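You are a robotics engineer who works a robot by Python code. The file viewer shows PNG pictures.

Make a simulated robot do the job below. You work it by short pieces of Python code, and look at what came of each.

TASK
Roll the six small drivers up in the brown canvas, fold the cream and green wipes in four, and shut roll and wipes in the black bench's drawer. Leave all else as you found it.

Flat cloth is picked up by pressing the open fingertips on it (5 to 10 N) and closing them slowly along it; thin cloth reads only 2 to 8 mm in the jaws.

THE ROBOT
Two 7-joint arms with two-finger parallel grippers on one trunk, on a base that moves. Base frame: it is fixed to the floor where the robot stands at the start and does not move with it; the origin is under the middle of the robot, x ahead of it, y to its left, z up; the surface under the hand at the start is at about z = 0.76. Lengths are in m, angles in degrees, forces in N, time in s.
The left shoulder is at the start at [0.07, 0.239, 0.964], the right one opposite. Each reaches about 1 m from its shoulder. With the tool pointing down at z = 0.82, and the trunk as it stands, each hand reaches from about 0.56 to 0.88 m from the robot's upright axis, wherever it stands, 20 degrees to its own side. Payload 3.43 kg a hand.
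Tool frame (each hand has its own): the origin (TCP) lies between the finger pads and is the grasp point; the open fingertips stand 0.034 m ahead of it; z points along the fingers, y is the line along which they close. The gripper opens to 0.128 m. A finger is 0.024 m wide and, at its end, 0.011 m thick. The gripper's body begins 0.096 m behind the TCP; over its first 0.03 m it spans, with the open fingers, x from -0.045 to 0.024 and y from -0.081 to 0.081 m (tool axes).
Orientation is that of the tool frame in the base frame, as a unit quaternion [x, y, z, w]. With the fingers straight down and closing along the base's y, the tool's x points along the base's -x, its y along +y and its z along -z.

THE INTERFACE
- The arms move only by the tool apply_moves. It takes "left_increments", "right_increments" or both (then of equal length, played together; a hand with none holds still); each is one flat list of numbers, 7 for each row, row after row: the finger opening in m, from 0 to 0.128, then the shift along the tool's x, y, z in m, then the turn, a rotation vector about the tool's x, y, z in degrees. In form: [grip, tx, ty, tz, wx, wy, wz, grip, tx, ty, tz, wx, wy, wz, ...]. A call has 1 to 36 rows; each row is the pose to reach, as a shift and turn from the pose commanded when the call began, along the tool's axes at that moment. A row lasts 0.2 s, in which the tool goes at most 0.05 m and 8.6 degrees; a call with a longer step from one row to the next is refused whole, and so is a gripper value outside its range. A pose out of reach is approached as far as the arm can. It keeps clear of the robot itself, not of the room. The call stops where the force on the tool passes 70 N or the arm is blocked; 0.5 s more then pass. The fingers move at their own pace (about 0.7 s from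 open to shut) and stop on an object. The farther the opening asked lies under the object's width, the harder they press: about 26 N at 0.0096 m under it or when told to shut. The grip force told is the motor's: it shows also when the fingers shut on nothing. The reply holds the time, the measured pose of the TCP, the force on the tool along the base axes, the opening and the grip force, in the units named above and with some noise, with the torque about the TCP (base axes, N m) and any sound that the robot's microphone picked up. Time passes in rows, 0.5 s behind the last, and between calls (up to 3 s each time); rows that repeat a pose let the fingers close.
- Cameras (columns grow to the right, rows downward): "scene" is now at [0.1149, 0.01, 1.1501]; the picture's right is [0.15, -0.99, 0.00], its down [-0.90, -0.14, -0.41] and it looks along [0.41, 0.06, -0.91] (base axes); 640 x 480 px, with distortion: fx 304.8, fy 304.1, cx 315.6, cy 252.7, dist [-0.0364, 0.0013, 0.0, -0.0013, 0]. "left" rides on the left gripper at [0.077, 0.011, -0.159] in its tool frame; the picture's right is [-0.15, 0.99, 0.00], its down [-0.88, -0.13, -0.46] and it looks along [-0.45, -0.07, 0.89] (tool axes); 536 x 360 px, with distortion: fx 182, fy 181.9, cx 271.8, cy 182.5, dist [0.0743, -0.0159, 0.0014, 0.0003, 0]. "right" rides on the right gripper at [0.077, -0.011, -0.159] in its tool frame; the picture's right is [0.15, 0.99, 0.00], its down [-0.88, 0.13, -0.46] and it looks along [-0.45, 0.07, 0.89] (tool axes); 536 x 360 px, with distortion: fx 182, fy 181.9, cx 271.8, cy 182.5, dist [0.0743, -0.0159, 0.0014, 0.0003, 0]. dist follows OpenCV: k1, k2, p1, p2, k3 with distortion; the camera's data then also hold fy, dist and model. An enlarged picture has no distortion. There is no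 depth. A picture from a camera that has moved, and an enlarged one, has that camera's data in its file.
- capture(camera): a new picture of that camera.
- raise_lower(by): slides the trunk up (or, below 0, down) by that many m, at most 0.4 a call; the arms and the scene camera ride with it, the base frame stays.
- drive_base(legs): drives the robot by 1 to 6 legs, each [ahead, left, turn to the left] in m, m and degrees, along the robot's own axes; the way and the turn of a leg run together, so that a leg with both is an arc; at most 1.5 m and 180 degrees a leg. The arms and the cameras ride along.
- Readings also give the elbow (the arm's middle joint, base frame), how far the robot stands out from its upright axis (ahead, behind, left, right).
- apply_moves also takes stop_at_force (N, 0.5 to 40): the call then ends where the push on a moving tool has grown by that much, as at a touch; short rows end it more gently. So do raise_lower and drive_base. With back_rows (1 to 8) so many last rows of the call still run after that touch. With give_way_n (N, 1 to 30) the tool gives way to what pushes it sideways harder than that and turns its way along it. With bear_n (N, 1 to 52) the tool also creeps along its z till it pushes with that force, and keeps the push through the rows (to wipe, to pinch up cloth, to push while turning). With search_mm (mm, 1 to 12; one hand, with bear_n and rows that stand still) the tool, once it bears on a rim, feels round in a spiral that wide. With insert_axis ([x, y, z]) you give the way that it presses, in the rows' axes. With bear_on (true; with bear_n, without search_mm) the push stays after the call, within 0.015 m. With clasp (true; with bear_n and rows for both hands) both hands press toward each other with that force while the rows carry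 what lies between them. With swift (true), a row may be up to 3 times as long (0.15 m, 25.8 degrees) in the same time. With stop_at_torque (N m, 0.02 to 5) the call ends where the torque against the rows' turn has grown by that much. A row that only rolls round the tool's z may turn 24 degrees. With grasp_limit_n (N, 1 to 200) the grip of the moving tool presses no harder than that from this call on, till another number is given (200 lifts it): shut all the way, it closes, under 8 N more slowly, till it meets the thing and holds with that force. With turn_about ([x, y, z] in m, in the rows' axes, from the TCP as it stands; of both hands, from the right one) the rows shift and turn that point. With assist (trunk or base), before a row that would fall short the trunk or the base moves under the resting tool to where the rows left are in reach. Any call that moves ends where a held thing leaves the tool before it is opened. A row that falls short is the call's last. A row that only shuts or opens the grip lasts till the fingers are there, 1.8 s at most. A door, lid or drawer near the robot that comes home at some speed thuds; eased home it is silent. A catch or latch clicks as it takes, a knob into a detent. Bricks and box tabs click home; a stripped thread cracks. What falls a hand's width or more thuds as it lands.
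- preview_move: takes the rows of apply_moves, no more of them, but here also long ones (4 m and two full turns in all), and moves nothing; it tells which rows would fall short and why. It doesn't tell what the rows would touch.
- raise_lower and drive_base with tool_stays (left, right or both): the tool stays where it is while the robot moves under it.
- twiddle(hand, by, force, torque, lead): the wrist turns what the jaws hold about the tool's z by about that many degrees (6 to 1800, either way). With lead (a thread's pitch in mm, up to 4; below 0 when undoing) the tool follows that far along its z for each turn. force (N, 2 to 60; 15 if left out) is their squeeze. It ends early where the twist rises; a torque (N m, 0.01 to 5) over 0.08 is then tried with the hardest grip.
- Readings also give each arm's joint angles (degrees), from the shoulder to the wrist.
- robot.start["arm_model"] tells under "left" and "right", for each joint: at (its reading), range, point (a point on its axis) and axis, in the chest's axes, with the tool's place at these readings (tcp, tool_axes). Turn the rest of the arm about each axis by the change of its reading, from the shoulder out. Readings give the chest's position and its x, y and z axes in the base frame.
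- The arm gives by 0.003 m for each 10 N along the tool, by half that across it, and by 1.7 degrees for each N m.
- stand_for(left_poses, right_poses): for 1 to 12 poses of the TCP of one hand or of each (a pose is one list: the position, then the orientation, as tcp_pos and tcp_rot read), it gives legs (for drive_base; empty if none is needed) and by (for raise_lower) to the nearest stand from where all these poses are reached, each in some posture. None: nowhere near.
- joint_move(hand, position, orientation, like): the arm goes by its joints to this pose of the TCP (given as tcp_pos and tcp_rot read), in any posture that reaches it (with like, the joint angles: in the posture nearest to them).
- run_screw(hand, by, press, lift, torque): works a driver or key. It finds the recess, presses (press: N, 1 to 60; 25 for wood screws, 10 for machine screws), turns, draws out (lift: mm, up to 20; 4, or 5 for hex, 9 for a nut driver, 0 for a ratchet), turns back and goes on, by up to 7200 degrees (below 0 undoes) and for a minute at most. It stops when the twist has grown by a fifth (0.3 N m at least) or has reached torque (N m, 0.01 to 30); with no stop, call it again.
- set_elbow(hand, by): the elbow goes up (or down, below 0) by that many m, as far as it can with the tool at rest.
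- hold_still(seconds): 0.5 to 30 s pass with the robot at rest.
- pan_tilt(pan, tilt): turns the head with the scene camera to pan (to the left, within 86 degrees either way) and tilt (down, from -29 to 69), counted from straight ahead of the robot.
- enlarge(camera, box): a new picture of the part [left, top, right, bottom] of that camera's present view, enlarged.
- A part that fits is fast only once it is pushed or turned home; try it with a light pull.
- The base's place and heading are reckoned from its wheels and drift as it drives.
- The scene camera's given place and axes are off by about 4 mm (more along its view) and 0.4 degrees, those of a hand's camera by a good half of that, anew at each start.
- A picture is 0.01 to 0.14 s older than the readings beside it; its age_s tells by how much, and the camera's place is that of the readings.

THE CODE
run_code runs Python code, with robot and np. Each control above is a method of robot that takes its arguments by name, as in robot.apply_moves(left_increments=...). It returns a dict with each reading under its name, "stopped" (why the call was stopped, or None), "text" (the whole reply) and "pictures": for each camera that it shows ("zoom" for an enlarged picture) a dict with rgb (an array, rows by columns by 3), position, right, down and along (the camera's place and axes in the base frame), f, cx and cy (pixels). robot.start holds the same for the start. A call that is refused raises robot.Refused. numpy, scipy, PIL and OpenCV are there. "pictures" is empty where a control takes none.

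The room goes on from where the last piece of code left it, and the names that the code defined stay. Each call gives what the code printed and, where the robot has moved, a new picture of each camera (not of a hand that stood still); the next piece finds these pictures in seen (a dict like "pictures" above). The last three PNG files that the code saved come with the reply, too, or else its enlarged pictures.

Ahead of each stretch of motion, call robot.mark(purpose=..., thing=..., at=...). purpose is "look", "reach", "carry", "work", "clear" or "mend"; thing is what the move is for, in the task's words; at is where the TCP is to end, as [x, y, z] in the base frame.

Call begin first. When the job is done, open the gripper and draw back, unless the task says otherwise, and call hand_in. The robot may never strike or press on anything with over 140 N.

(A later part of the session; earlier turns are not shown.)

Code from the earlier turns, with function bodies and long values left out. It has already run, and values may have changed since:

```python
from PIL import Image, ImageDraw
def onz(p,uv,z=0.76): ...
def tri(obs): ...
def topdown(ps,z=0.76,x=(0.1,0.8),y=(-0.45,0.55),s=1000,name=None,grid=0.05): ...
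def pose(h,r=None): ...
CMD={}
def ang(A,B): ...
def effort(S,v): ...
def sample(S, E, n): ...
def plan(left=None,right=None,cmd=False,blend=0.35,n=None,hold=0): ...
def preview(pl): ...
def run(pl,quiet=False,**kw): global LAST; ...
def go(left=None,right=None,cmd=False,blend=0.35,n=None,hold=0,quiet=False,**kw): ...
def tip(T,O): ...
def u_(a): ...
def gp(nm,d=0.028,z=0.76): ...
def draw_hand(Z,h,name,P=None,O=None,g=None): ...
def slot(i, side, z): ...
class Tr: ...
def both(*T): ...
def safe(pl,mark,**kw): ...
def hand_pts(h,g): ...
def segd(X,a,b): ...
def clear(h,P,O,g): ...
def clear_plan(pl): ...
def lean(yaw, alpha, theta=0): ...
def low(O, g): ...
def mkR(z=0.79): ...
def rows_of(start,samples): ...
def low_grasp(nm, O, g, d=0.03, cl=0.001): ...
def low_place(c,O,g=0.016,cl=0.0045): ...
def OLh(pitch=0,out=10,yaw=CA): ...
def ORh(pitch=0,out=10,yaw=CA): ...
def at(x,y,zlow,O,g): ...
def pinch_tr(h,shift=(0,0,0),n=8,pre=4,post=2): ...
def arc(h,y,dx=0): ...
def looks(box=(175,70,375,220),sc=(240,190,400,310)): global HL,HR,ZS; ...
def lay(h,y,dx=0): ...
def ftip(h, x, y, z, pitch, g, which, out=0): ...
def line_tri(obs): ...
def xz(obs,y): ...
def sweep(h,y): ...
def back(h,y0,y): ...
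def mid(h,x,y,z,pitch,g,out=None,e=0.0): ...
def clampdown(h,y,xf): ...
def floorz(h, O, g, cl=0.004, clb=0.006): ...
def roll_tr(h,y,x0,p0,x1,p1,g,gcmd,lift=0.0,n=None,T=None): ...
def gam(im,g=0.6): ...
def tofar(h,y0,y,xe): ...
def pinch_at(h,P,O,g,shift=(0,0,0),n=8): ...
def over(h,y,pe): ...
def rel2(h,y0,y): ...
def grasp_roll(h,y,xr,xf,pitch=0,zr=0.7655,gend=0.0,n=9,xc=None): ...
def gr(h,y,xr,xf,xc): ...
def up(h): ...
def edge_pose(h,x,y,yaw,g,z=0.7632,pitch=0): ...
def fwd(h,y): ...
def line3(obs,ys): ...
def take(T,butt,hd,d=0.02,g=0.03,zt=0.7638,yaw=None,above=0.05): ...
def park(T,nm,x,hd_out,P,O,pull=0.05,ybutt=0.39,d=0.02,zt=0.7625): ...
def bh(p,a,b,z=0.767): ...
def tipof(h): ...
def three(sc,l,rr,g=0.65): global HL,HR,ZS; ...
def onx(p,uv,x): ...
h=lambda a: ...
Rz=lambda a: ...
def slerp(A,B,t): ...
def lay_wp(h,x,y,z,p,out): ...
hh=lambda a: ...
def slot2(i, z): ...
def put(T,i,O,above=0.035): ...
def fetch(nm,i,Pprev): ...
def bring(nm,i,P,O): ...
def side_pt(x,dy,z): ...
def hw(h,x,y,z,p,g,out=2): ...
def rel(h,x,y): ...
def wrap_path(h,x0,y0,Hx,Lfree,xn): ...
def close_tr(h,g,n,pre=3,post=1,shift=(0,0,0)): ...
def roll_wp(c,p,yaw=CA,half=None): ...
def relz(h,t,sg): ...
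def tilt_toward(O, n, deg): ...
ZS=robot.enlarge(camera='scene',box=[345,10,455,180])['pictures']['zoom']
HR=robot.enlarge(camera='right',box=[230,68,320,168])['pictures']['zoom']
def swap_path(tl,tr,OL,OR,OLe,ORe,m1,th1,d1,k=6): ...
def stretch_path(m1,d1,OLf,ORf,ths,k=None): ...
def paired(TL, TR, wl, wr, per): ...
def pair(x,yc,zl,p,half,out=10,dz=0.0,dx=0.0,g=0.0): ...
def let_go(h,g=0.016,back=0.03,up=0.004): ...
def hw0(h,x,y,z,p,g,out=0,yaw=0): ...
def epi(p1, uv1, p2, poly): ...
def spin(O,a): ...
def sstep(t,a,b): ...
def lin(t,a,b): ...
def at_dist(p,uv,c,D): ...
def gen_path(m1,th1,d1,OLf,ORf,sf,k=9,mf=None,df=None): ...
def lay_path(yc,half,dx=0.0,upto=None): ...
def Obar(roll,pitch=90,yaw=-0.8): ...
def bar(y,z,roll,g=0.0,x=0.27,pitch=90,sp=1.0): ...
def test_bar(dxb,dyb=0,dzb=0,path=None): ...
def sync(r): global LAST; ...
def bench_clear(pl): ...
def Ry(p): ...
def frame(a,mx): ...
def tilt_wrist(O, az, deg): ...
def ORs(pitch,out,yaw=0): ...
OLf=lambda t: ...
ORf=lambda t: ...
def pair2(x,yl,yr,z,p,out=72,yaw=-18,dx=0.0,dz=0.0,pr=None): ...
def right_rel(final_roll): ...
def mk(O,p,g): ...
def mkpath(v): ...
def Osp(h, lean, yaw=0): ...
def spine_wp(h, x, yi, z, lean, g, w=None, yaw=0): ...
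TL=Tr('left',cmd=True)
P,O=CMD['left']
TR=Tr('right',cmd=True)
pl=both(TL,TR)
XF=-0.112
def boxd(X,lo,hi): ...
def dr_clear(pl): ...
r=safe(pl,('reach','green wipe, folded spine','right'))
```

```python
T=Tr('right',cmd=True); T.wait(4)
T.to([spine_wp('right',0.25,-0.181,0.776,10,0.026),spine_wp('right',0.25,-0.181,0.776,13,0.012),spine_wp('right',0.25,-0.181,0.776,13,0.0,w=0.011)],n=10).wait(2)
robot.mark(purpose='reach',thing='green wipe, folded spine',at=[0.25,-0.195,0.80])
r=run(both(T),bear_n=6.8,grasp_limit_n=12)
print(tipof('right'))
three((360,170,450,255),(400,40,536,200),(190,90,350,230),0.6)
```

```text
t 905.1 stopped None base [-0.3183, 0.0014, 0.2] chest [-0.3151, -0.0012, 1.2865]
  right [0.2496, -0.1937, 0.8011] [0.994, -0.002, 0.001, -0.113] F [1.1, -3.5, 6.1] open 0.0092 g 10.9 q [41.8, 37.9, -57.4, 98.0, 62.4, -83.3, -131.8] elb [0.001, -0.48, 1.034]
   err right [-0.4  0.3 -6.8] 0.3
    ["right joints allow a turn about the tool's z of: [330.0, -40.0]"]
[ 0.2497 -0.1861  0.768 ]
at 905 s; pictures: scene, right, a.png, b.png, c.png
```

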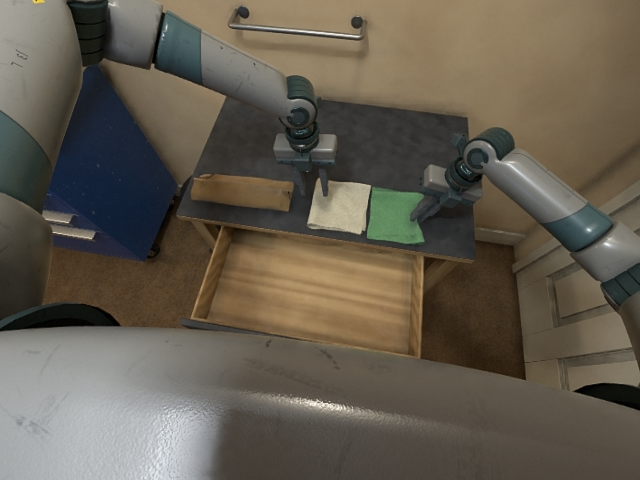

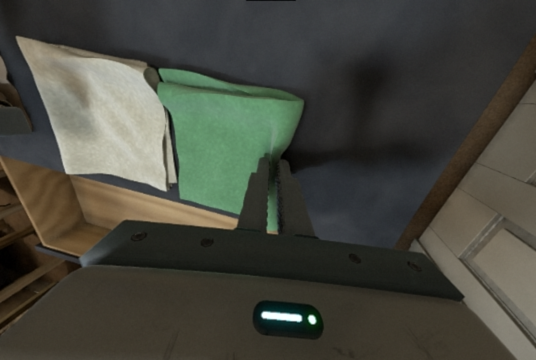

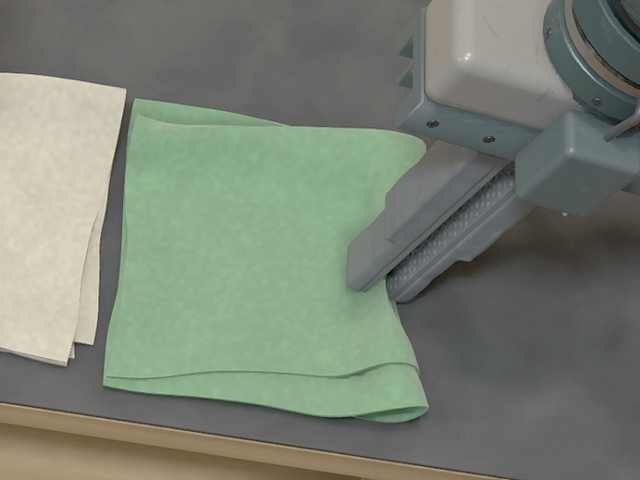

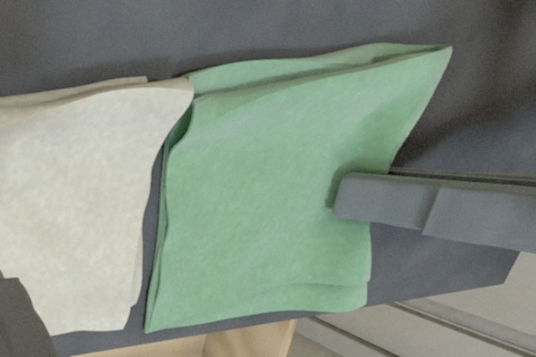

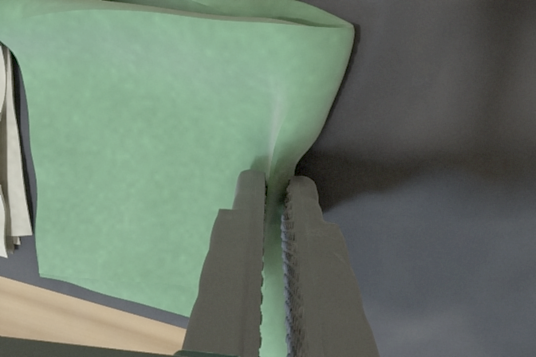

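```python
T=Tr('right'); P,O,g=T.st
Oa=Osp('right',22); Ob=Osp('right',8)
T.to([(tip((0.25,-0.18,0.80),Oa),Oa,0.0,0.35),(tip((0.25,-0.145,0.85),Oa),Oa,0.0,0.4),(tip((0.25,-0.125,0.90),Ob),Ob,0.0,0.4)])
pl=both(T); clear_plan(both(T,Tr('left',cmd=True)))
r=safe(pl,('carry','green wipe','right'))
three((360,130,460,255),(380,20,536,220),(150,60,390,240),0.6)
```

```text
clear right {'wall': 0.327, 'rail': 0.3055, 'table': 0.0103}
 clear left {'wall': 0.315, 'rail': 0.2395, 'table': 0.0483}
 hand-hand 0.121
preview 12 rows: every row is in reach
t 908.0 stopped None base [-0.3183, 0.0014, 0.2] chest [-0.3143, -0.0005, 1.2865]
  right [0.2499, -0.1287, 0.9319] [0.997, 0.002, -0.003, -0.071] F [1.8, -0.6, 2.1] open 0.0057 g 14.1 q [54.9, 31.4, -58.9, 106.5, 67.4, -100.2, -116.4] elb [0.072, -0.438, 1.082]
   err right [-0.1  1.  -1.8] 0.4
    ["right joints allow a turn about the tool's z of: [290.0, -60.0]"]
at 908 s; pictures: scene, right, a.png, b.png, c.png
```

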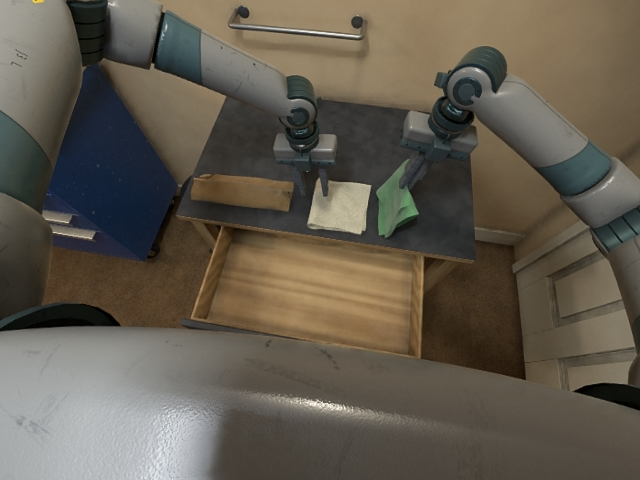

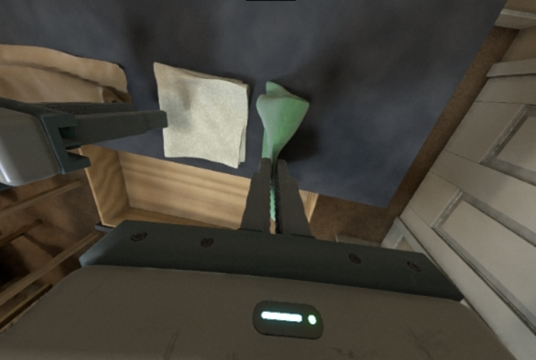

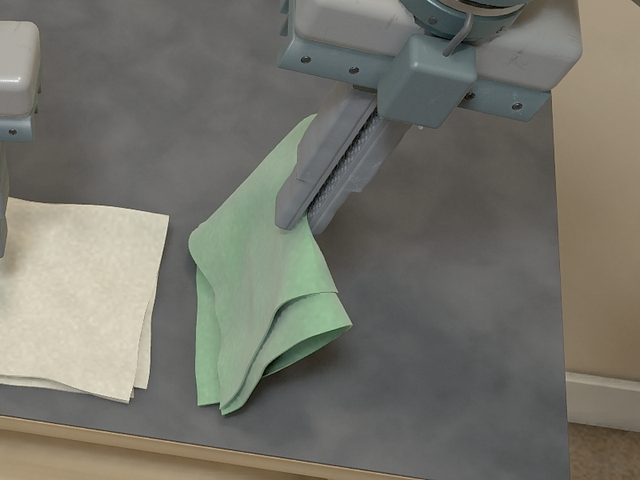

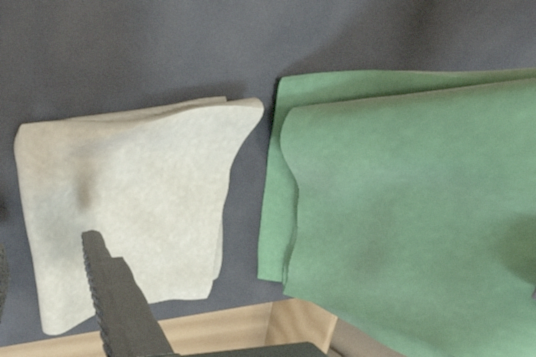

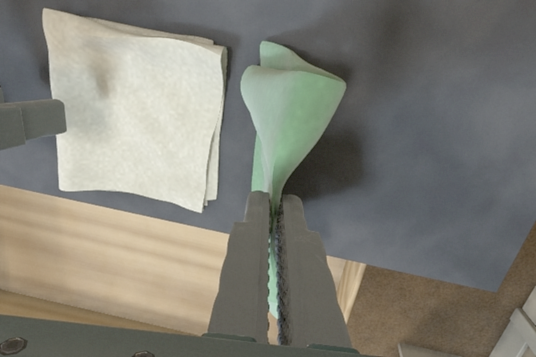

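```python
T=Tr('right',cmd=True); O5=Osp('right',6)
T.to([(tip((0.24,-0.122,0.945),O5),O5,0.0,0.5),(tip((0.07,-0.11,0.945),O5),O5,0.0,0.6),(tip((0.045,-0.04,0.90),O5),O5,0.0,0.6),(tip((0.045,-0.03,0.82),O5),O5,0.0,0.5)])
pl=both(T); clear_plan(both(T,Tr('left',cmd=True))); print(dr_clear(pl))
r=safe(pl,('carry','green wipe','right'))
three((290,200,430,340),(330,120,536,300),(170,60,370,240),0.6)
```

```text
clear right {'wall': 0.3296, 'rail': 0.3103, 'table': 0.0589}
 clear left {'wall': 0.315, 'rail': 0.2395, 'table': 0.0483}
 hand-hand 0.094
{'right': {'front': 0.1531, 'side': 0.2027, 'floor': 0.1829, 'bench': 0.1143}}
preview 16 rows: every row is in reach
t 911.9 stopped None base [-0.3183, 0.0014, 0.2] chest [-0.3148, -0.0003, 1.2841]
  right [0.0444, -0.0332, 0.852] [0.999, 0.001, -0.002, -0.052] F [1.6, -1.2, 2.7] open 0.0057 g 13.7 q [53.5, 25.2, -87.2, 129.5, 54.8, -94.3, -79.8] elb [0.075, -0.392, 1.047]
   err right [-0.6  0.4 -1.8] 0.3
    ["right joints allow a turn about the tool's z of: [270.0, -130.0]"]
at 912 s; pictures: scene, right, a.png, b.png, c.png
```

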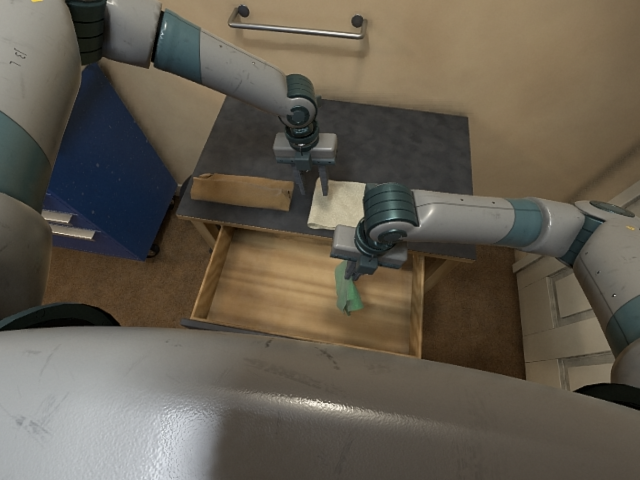

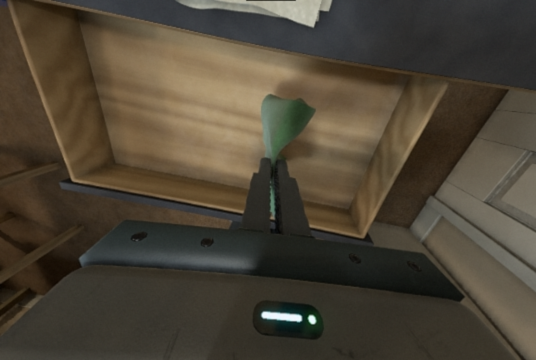

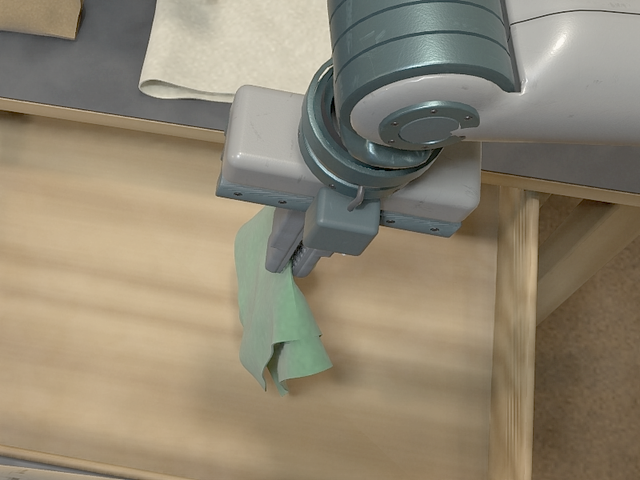

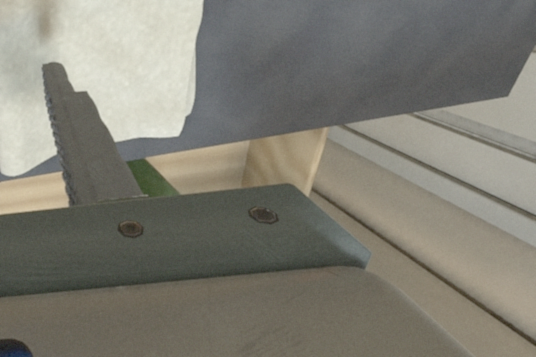

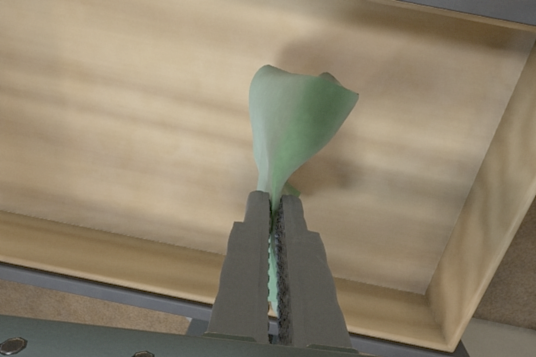

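```python
for uv in [(426,294),(470,190),(520,75)]: print(epi(HR,uv,ZS,[(498,200),(494,330),(488,478)]))
def sw(h,x,y,z,lean,g=0.0,sp=0.4): O=Osp(h,lean); return (tip((x,y,z),O),O,g,sp)
T=Tr('right',cmd=True)
T.to([sw('right',0.045,-0.03,0.808,8),sw('right',0.045,-0.06,0.80,14),sw('right',0.045,-0.095,0.786,20),sw('right',0.045,-0.118,0.768,24)])
pl=both(T); print(dr_clear(pl))
r=safe(pl,('carry','green wipe','right'))
three((310,220,430,340),None,(130,60,370,240),0.6)
```

```text
('none', np.float64(23.1))
[array([ 0.0277, -0.2194,  0.6303]), array([ 0.0264, -0.2219,  0.625 ]), array([ 0.0252, -0.2242,  0.6202]), array([ 0.0239, -0.2267,  0.6149]), array([ 0.0227, -0.229 ,  0.6101]), array([ 0.0214, -0.2315,  0.6048])]
[array([ 0.1365, -0.2213,  0.6301]), array([ 0.1367, -0.2241,  0.6242]), array([ 0.137 , -0.2271,  0.6179])]
{'right': {'front': 0.1287, 'side': 0.1, 'floor': 0.1275, 'bench': 0.0981}}
preview 8 rows: every row is in reach
t 914.7 stopped None base [-0.3183, 0.0014, 0.2] chest [-0.3153, -0.0013, 1.2841]
  right [0.045, -0.1314, 0.7979] [0.978, 0.002, 0.0, -0.208] F [1.0, -0.8, 2.0] open 0.0054 g 13.8 q [42.9, 50.6, -84.5, 129.1, 52.1, -61.2, -102.4] elb [-0.044, -0.549, 1.069]
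   err right [ 0.   0.4 -1.2] 0.2
    ["right joints allow a turn about the tool's z of: [320.0, -120.0]"]
at 915 s; pictures: scene, right, a.png, c.png
```

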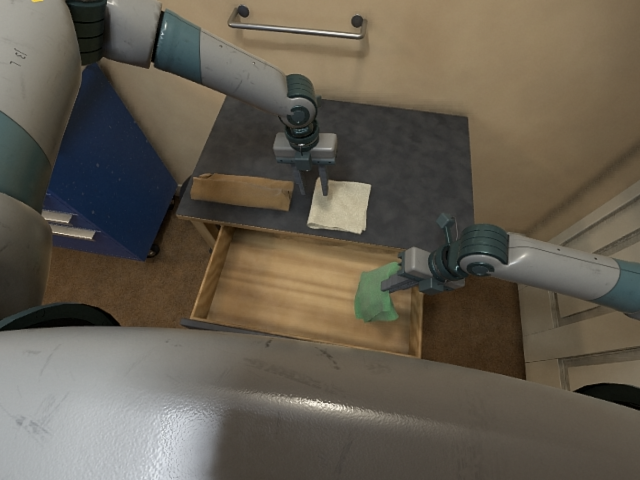

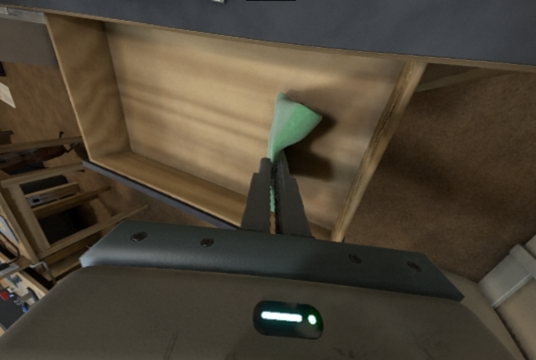

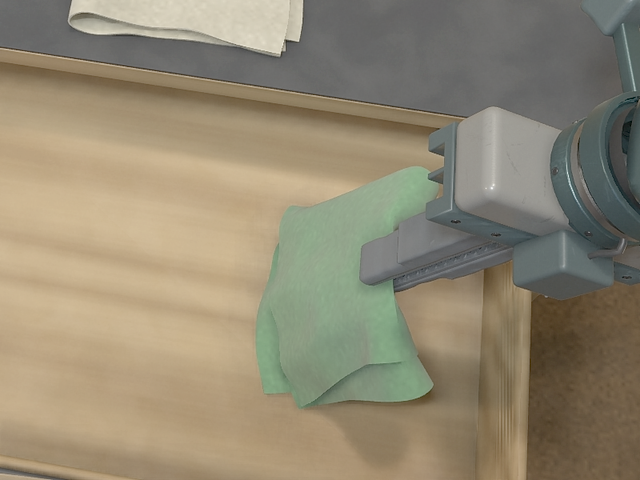

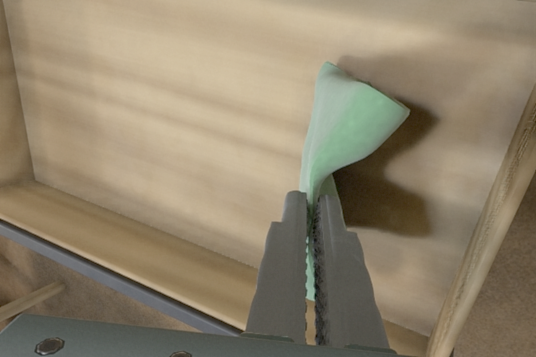

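```python
print(onz(ZS,[(265,393),(257,340),(262,300),(275,250),(286,392)],0.632).round(4))
print('top near corner',onz(ZS,[(301,407)],0.66).round(4),onz(ZS,[(301,407)],0.64).round(4))
print('wall foot',onz(ZS,[(484,270),(477,470)],0.63).round(4))
print('spine corners',tri([(ZS,(420,166)),(HR,(409,110))]), tri([(ZS,(287,208)),(HR,(325,63))]))
three((345,255,410,330),None,None,0.6)
```

```text
[[-0.0101 -0.0744  0.632 ]
 [ 0.0263 -0.065   0.632 ]
 [ 0.056  -0.0655  0.632 ]
 [ 0.095  -0.0711  0.632 ]
 [-0.0071 -0.0887  0.632 ]]
top near corner [[-0.0222 -0.0963  0.66  ]] [[-0.0177 -0.0989  0.64  ]]
wall foot [[ 0.104  -0.2226  0.63  ]
 [-0.0393 -0.2218  0.63  ]]
spine corners (array([ 0.1108, -0.1507,  0.7675]), array([0.0092, 0.0092])) (array([ 0.1167, -0.0735,  0.6628]), array([0., 0.]))
at 915 s; pictures: a.png
```

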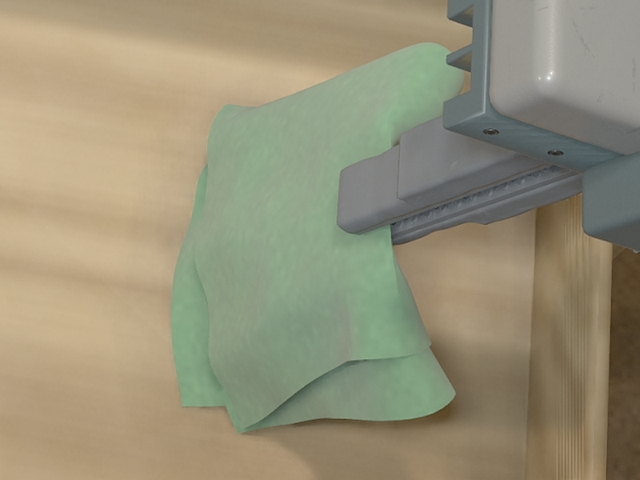

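```python
T=Tr('right',cmd=True)
T.to([sw('right',0.045,-0.085,0.808,14,sp=0.5),sw('right',0.045,0.0,0.818,8,sp=0.5),sw('right',0.045,0.03,0.803,8,sp=0.3),sw('right',0.045,-0.005,0.796,14),sw('right',0.045,-0.04,0.783,20),sw('right',0.045,-0.06,0.765,24),sw('right',0.045,-0.082,0.725,30)])
pl=both(T); print(dr_clear(pl)); clear_plan(both(T,Tr('left',cmd=True)))
r=safe(pl,('mend','green wipe','right'))
three((315,245,405,335),None,(130,60,370,240),0.6)
```

```text
{'right': {'front': 0.1216, 'side': 0.0826, 'floor': 0.0835, 'bench': 0.0964}}
 clear right {'wall': 0.532, 'rail': 0.4561, 'table': -0.0405}
 clear left {'wall': 0.315, 'rail': 0.2395, 'table': 0.0483}
 hand-hand 0.068
preview 18 rows: every row is in reach
t 919.1 stopped None base [-0.3183, 0.0014, 0.2] chest [-0.3152, -0.001, 1.2841]
  right [0.0449, -0.0986, 0.7533] [0.966, 0.002, -0.002, -0.258] F [1.2, -1.0, 2.1] open 0.0054 g 13.2 q [39.5, 47.2, -86.9, 121.7, 50.3, -50.7, -105.6] elb [-0.047, -0.531, 1.043]
   err right [-0.1  0.4 -1.1] 0.3
    ["right joints allow a turn about the tool's z of: [340.0, -130.0]"]
at 919 s; pictures: scene, right, a.png, c.png
```

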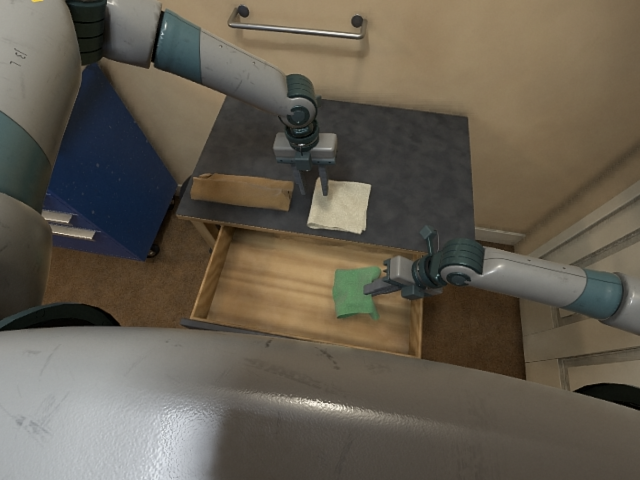

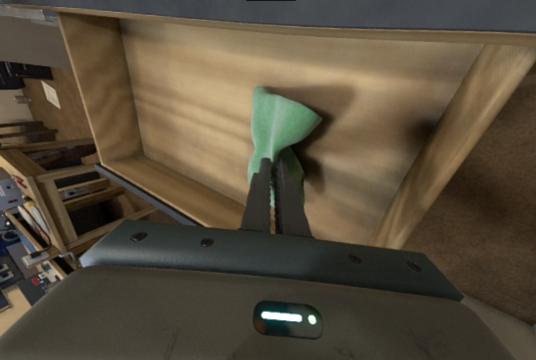

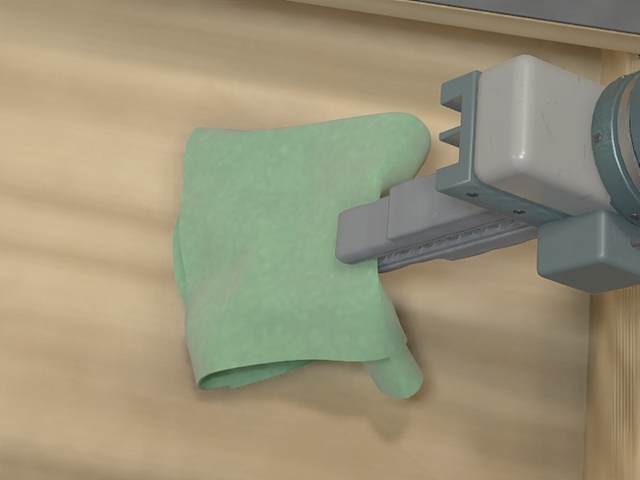

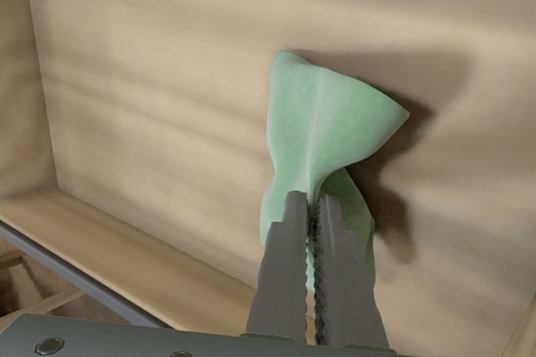

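```python
three((325,280,385,330),None,(225,140,315,220),0.5)
print(onz(ZS,[(0,0)],0.632))
```

```text
[[0.0867 0.0377 0.632 ]]
at 919 s; pictures: a.png, c.png
```

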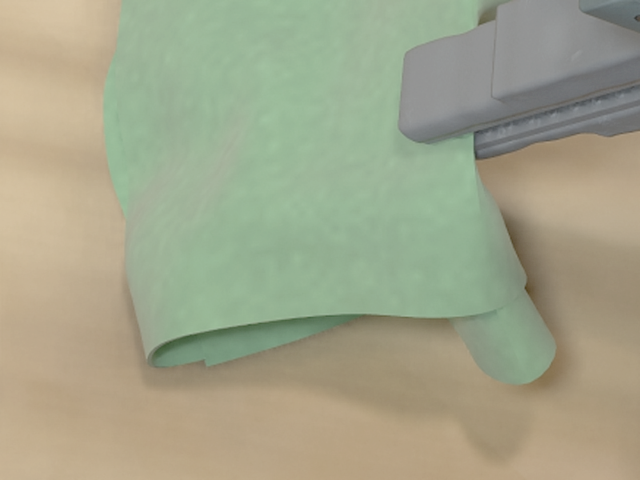

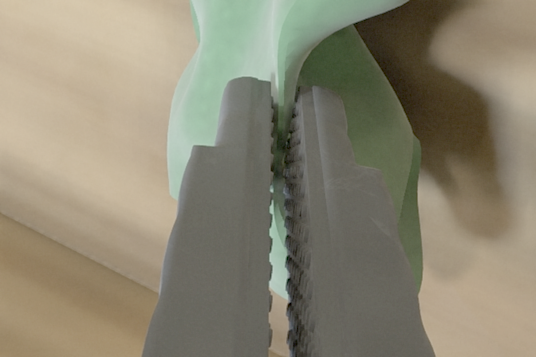

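```python
T=Tr('right',cmd=True)
T.to([sw('right',0.045,-0.06,0.79,20,sp=0.5),sw('right',0.04,0.03,0.822,10,sp=0.6),sw('right',0.04,0.078,0.806,8,sp=0.3),sw('right',0.042,0.04,0.798,12),sw('right',0.045,0.0,0.786,18),sw('right',0.045,-0.042,0.766,24),sw('right',0.045,-0.088,0.735,28),sw('right',0.045,-0.12,0.70,28),sw('right',0.045,-0.14,0.668,22)])
pl=both(T); print(dr_clear(pl)); clear_plan(both(T,Tr('left',cmd=True)))
r=safe(pl,('mend','green wipe','right'))
three((310,250,410,340),None,(130,60,370,240),0.6)
```

```text
{'right': {'front': 0.1019, 'side': 0.044, 'floor': 0.0279, 'bench': 0.0743}}
 clear right {'wall': 0.532, 'rail': 0.4587, 'table': -0.0961}
 clear left {'wall': 0.315, 'rail': 0.2395, 'table': 0.0483}
 hand-hand 0.066
preview 26 rows: every row is in reach
t 925.1 stopped None base [-0.3183, 0.0014, 0.2] chest [-0.3152, -0.0012, 1.2839]
  right [0.045, -0.1522, 0.6982] [0.982, 0.0, -0.001, -0.191] F [1.6, -0.4, 2.4] open 0.0054 g 13.1 q [38.1, 48.6, -89.4, 116.0, 47.7, -51.6, -108.0] elb [-0.058, -0.539, 1.042]
   err right [ 0.   0.5 -1.3] 0.1
    ["right joints allow a turn about the tool's z of: [350.0, -120.0]"]
at 925 s; pictures: scene, right, a.png, c.png
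```

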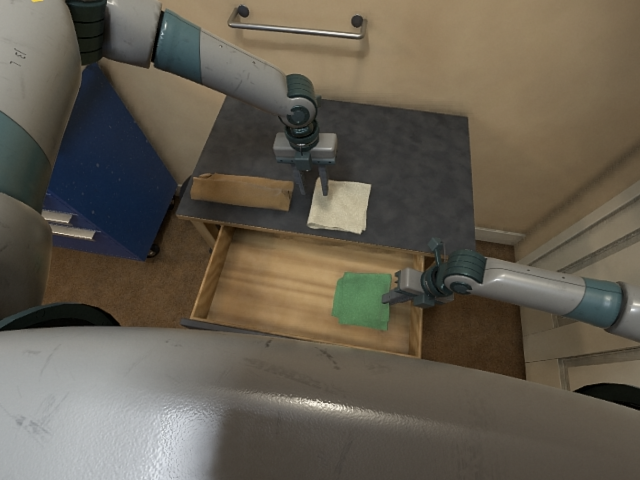

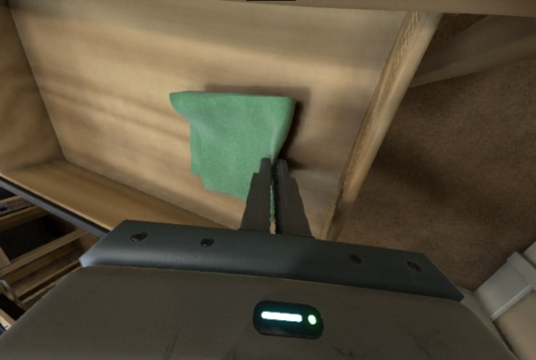

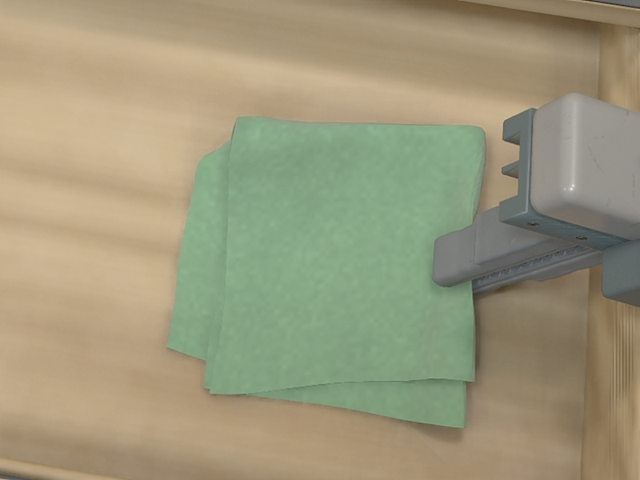

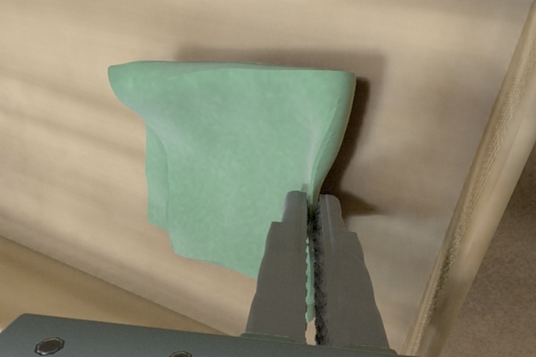

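```python
T=Tr('right',cmd=True)
T.to([sw('right',0.046,-0.134,0.655,20,sp=0.2),sw('right',0.047,-0.123,0.648,18,sp=0.2)],n=6)
pl=both(T); print(dr_clear(pl))
r=safe(pl,('carry','green wipe','right'),stop_at_force=5)
three((310,250,410,340),None,(130,60,370,240),0.6)
```

```text
{'right': {'front': 0.1002, 'side': 0.0286, 'floor': 0.0086, 'bench': 0.0585}}
preview 6 rows: every row is in reach
t 926.9 stopped None base [-0.3183, 0.0014, 0.2] chest [-0.3154, -0.0009, 1.284]
  right [0.0469, -0.1332, 0.6796] [0.987, 0.001, -0.003, -0.158] F [-0.6, -1.2, 2.9] open 0.0057 g 13.7 q [37.8, 43.7, -90.0, 113.4, 44.4, -56.5, -104.8] elb [-0.045, -0.511, 1.022]
   err right [-0.1  0.3 -0.7] 0.4
    ["right joints allow a turn about the tool's z of: [340.0, -120.0]"]
at 927 s; pictures: scene, right, a.png, c.png
```

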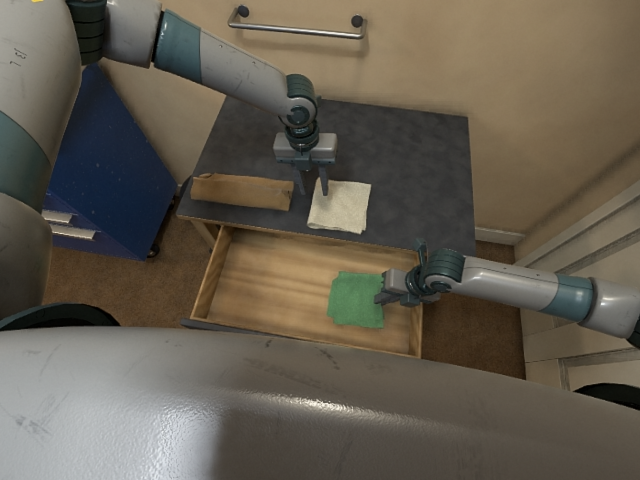

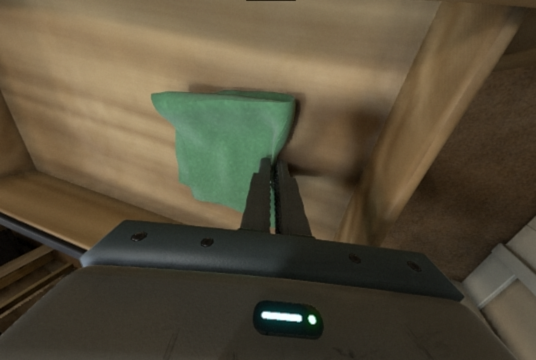

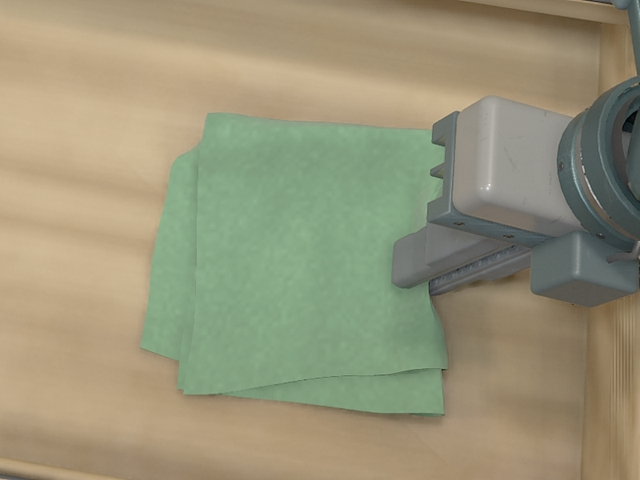

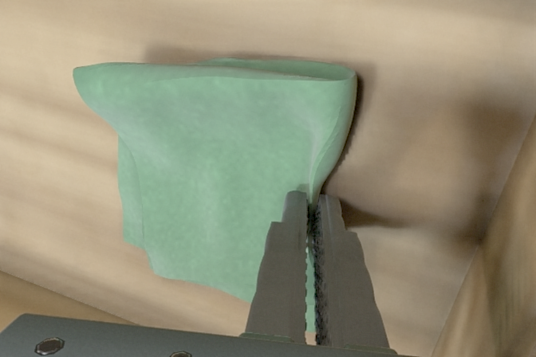

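```python
three((318,262,378,332),None,(140,80,220,200),0.5)
topdown(robot.enlarge(camera='scene',box=[310,250,410,340])['pictures']['zoom'],0.638,(-0.07,0.18),(-0.2,0.08),2200,'b.png',0.05);
```

```text
at 927 s; pictures: a.png, c.png, b.png
```

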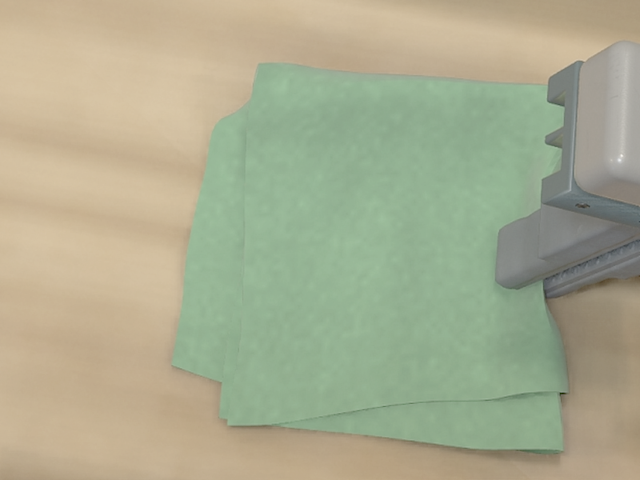

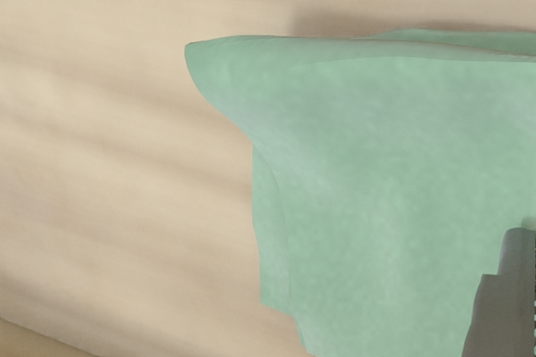

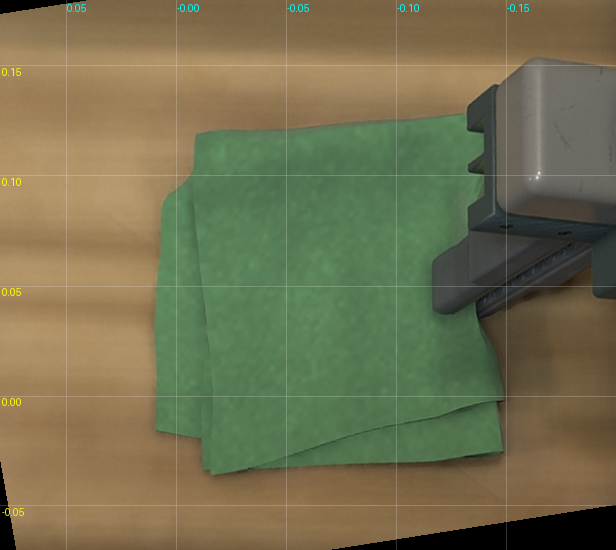

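```python
T=Tr('right',cmd=True)
T.to([sw('right',0.045,-0.118,0.70,16,sp=0.5),sw('right',0.042,-0.12,0.80,10,sp=0.6),sw('right',0.04,-0.168,0.818,4,sp=0.4),sw('right',0.04,-0.168,0.802,2,sp=0.3),sw('right',0.042,-0.135,0.795,-3),sw('right',0.045,-0.10,0.779,-8),sw('right',0.045,-0.06,0.752,-13),sw('right',0.045,-0.025,0.718,-17),sw('right',0.045,0.002,0.68,-20)])
pl=both(T); print(dr_clear(pl)); clear_plan(both(T,Tr('left',cmd=True)))
r=safe(pl,('mend','green wipe','right'))
three((310,250,420,345),None,(150,60,420,260),0.6)
```

```text
{'right': {'front': 0.1035, 'side': 0.0418, 'floor': 0.021, 'bench': 0.0709}}
 clear right {'wall': 0.5305, 'rail': 0.4589, 'table': -0.103}
 clear left {'wall': 0.315, 'rail': 0.2395, 'table': 0.0483}
 hand-hand 0.065
preview 23 rows: every row is in reach
t 933.0 stopped None base [-0.3183, 0.0014, 0.2] chest [-0.3147, 0.0006, 1.2842]
  right [0.045, 0.0137, 0.7106] [0.985, 0.001, 0.0, 0.175] F [0.6, 0.7, 1.1] open 0.0054 g 12.9 q [51.8, 3.3, -104.9, 96.0, 53.4, -99.9, -78.4] elb [0.083, -0.232, 1.012]
   err right [ 0.   0.1 -1.3] 0.2
    ["right joints allow a turn about the tool's z of: [260.0, -100.0]"]
at 933 s; pictures: scene, right, a.png, c.png
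```

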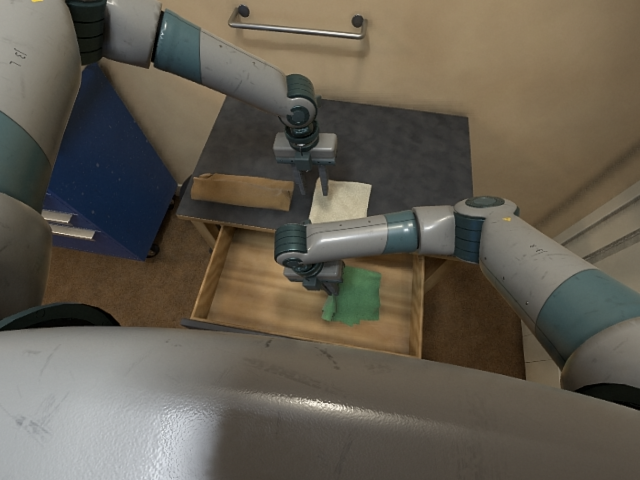

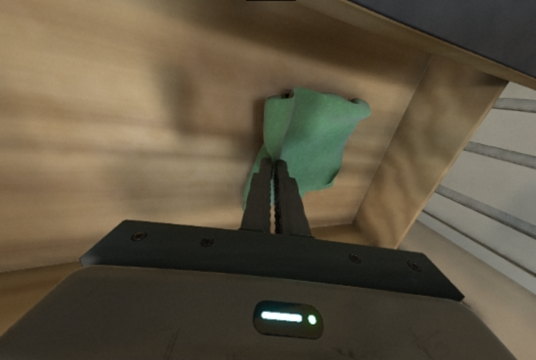

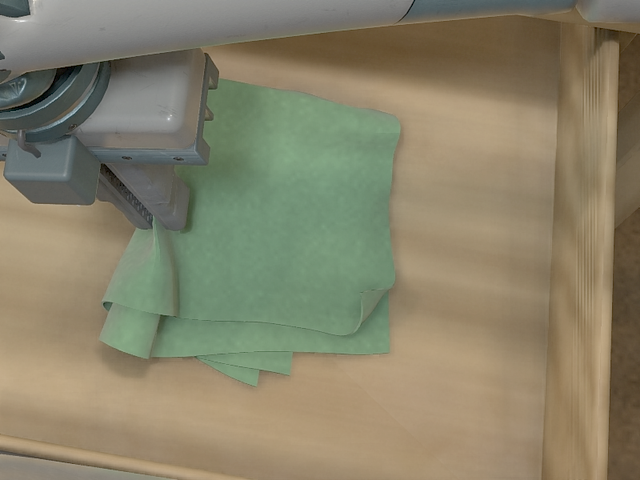

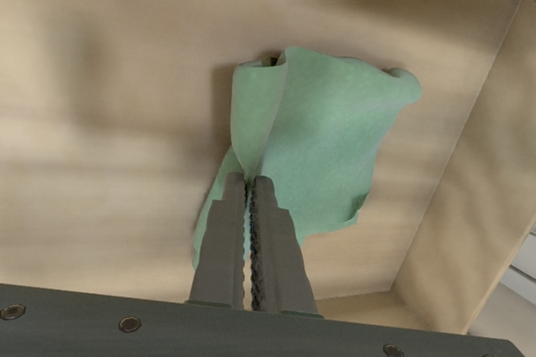

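```python
HL=robot.enlarge(camera='left',box=[190,90,350,220])['pictures']['zoom']
Image.fromarray(gam(HL['rgb'],0.6)).save('b.png')
S=onz(HL,[(222,45),(232,115),(243,185),(254,250),(262,305)],0.772); print(S.round(4))
ya=float(np.interp(0.262,S[::-1,0],S[::-1,1])); print(ya)
yi=ya-0.022
TR=Tr('right',cmd=True)
Om=Rz(-40)@Osp('right',3)
TR.to([sw('right',0.045,-0.04,0.75,-10,sp=0.6),sw('right',0.042,-0.10,0.83,0,sp=0.6),mk(Om,(0.05,-0.125,0.90),0.0)+(0.7,),hw0('right',0.07,-0.13,0.945,5,0.0,4,0)+(0.7,)])
TL=Tr('left',cmd=True); TL.wait(len(TR.sm)-6).to([spine_wp('left',0.262,yi,0.778,9,0.036)],n=6)
pl=both(TL,TR); print(dr_clear(pl)); clear_plan(pl)
r=safe(pl,('mend','green wipe','right'))
three((290,150,470,330),(190,90,350,220),(170,60,370,240),0.6)
```

```text
[[0.3227 0.0931 0.772 ]
 [0.2932 0.0942 0.772 ]
 [0.2598 0.095  0.772 ]
 [0.2246 0.0955 0.772 ]
 [0.1911 0.0966 0.772 ]]
0.09497944754386975
{'left': {'front': 0.3435, 'side': 0.2233, 'floor': 0.1346, 'bench': 0.0106}, 'right': {'front': 0.116, 'side': 0.152, 'floor': 0.0526, 'bench': 0.0925}}
 clear left {'wall': 0.315, 'rail': 0.239, 'table': 0.0106}
 clear right {'wall': 0.532, 'rail': 0.4585, 'table': -0.0714}
 hand-hand 0.064
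preview 24 rows: every row is in reach
t 939.2 stopped None base [-0.3183, 0.0014, 0.2] chest [-0.3147, -0.0007, 1.2841]
  left [0.2613, 0.0961, 0.8089] [0.997, -0.001, 0.0, 0.079] F [0.4, 0.8, -0.8] open 0.0351 g 0.1 q [86.6, 23.5, -124.3, 94.5, 86.1, -46.1, -108.1] elb [0.151, 0.387, 1.242]
  right [0.0668, -0.1317, 0.9774] [0.709, -0.703, 0.005, -0.054] F [-1.5, 1.6, -0.1] open 0.0051 g 12.9 q [65.7, 37.8, -77.5, 143.5, 70.3, -100.5, 10.4] elb [0.08, -0.476, 1.144]
   err left [-0.7  0.   0.1] 0.1
   err right [-0.2  0.7 -1.4] 0.4
    ["left joints allow a turn about the tool's z of: [60.0, -280.0]", "right joints allow a turn about the tool's z of: [160.0, -190.0]"]
at 939 s; pictures: scene, right, left, a.png, b.png, c.png
```

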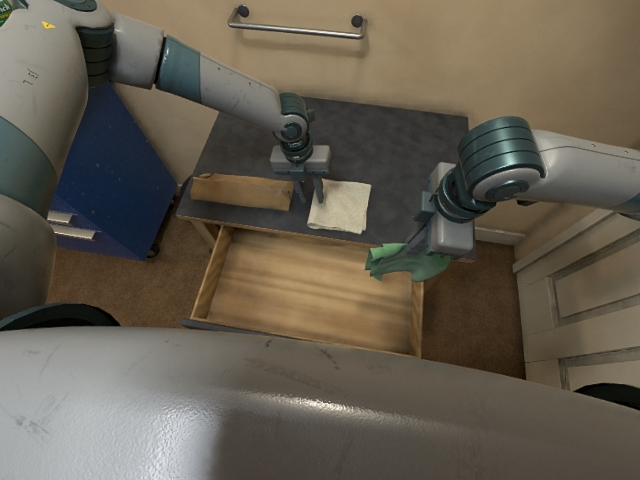

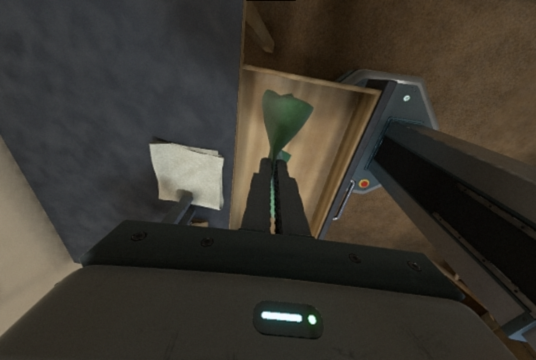

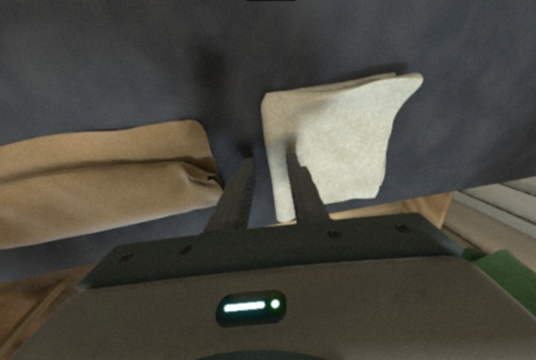

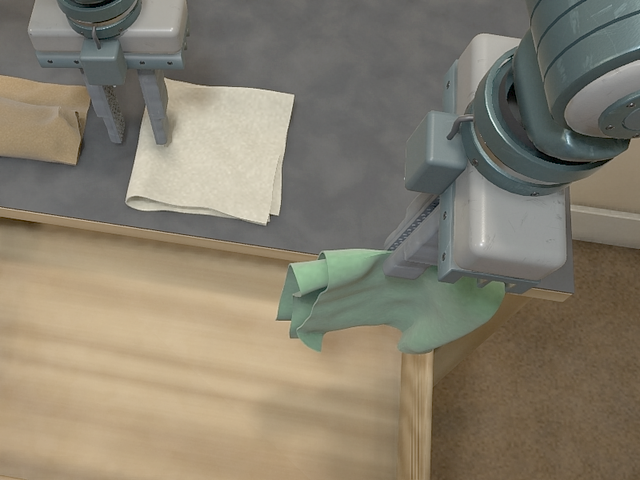

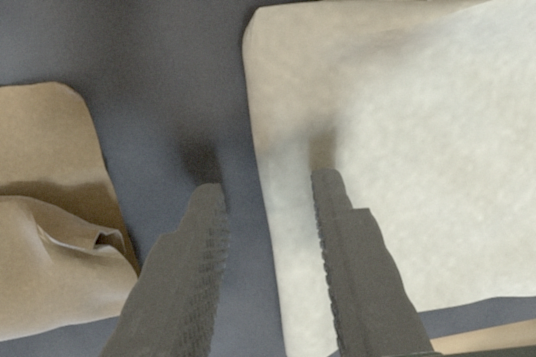

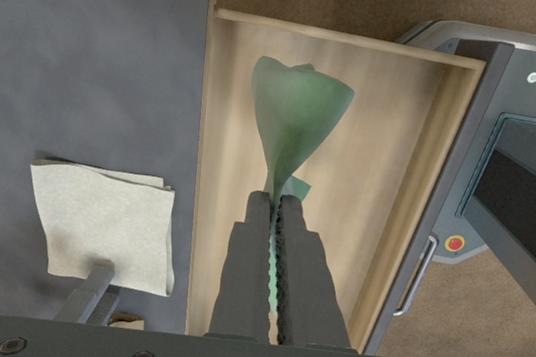

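```python
T=Tr('left',cmd=True); T.wait(5)
T.to([spine_wp('left',0.262,yi,0.778,12,0.022),spine_wp('left',0.262,yi,0.778,16,0.011),spine_wp('left',0.262,yi,0.778,16,0.0,w=0.009)],n=9).wait(2)
robot.mark(purpose='reach',thing='cream wipe, folded spine',at=[0.262,0.085,0.80])
r=run(both(T),bear_n=3.5,grasp_limit_n=14)
print(tipof('left'))
three((290,165,385,245),(200,80,400,230),(130,130,240,230),0.6)
```

```text
t 943.6 stopped None base [-0.3183, 0.0014, 0.2] chest [-0.3149, -0.0002, 1.2841]
  left [0.2619, 0.0855, 0.7973] [0.991, -0.002, 0.003, 0.137] F [0.5, 4.3, 1.7] open 0.007 g 12.2 q [83.1, 25.9, -121.8, 93.4, 86.8, -40.9, -112.6] elb [0.141, 0.403, 1.22]
   err left [ -0.1  -1.2 -12.1] 0.5
    ["left joints allow a turn about the tool's z of: [50.0, -290.0]"]
[0.2621 0.0763 0.7646]
at 944 s; pictures: scene, left, a.png, b.png, c.png
```

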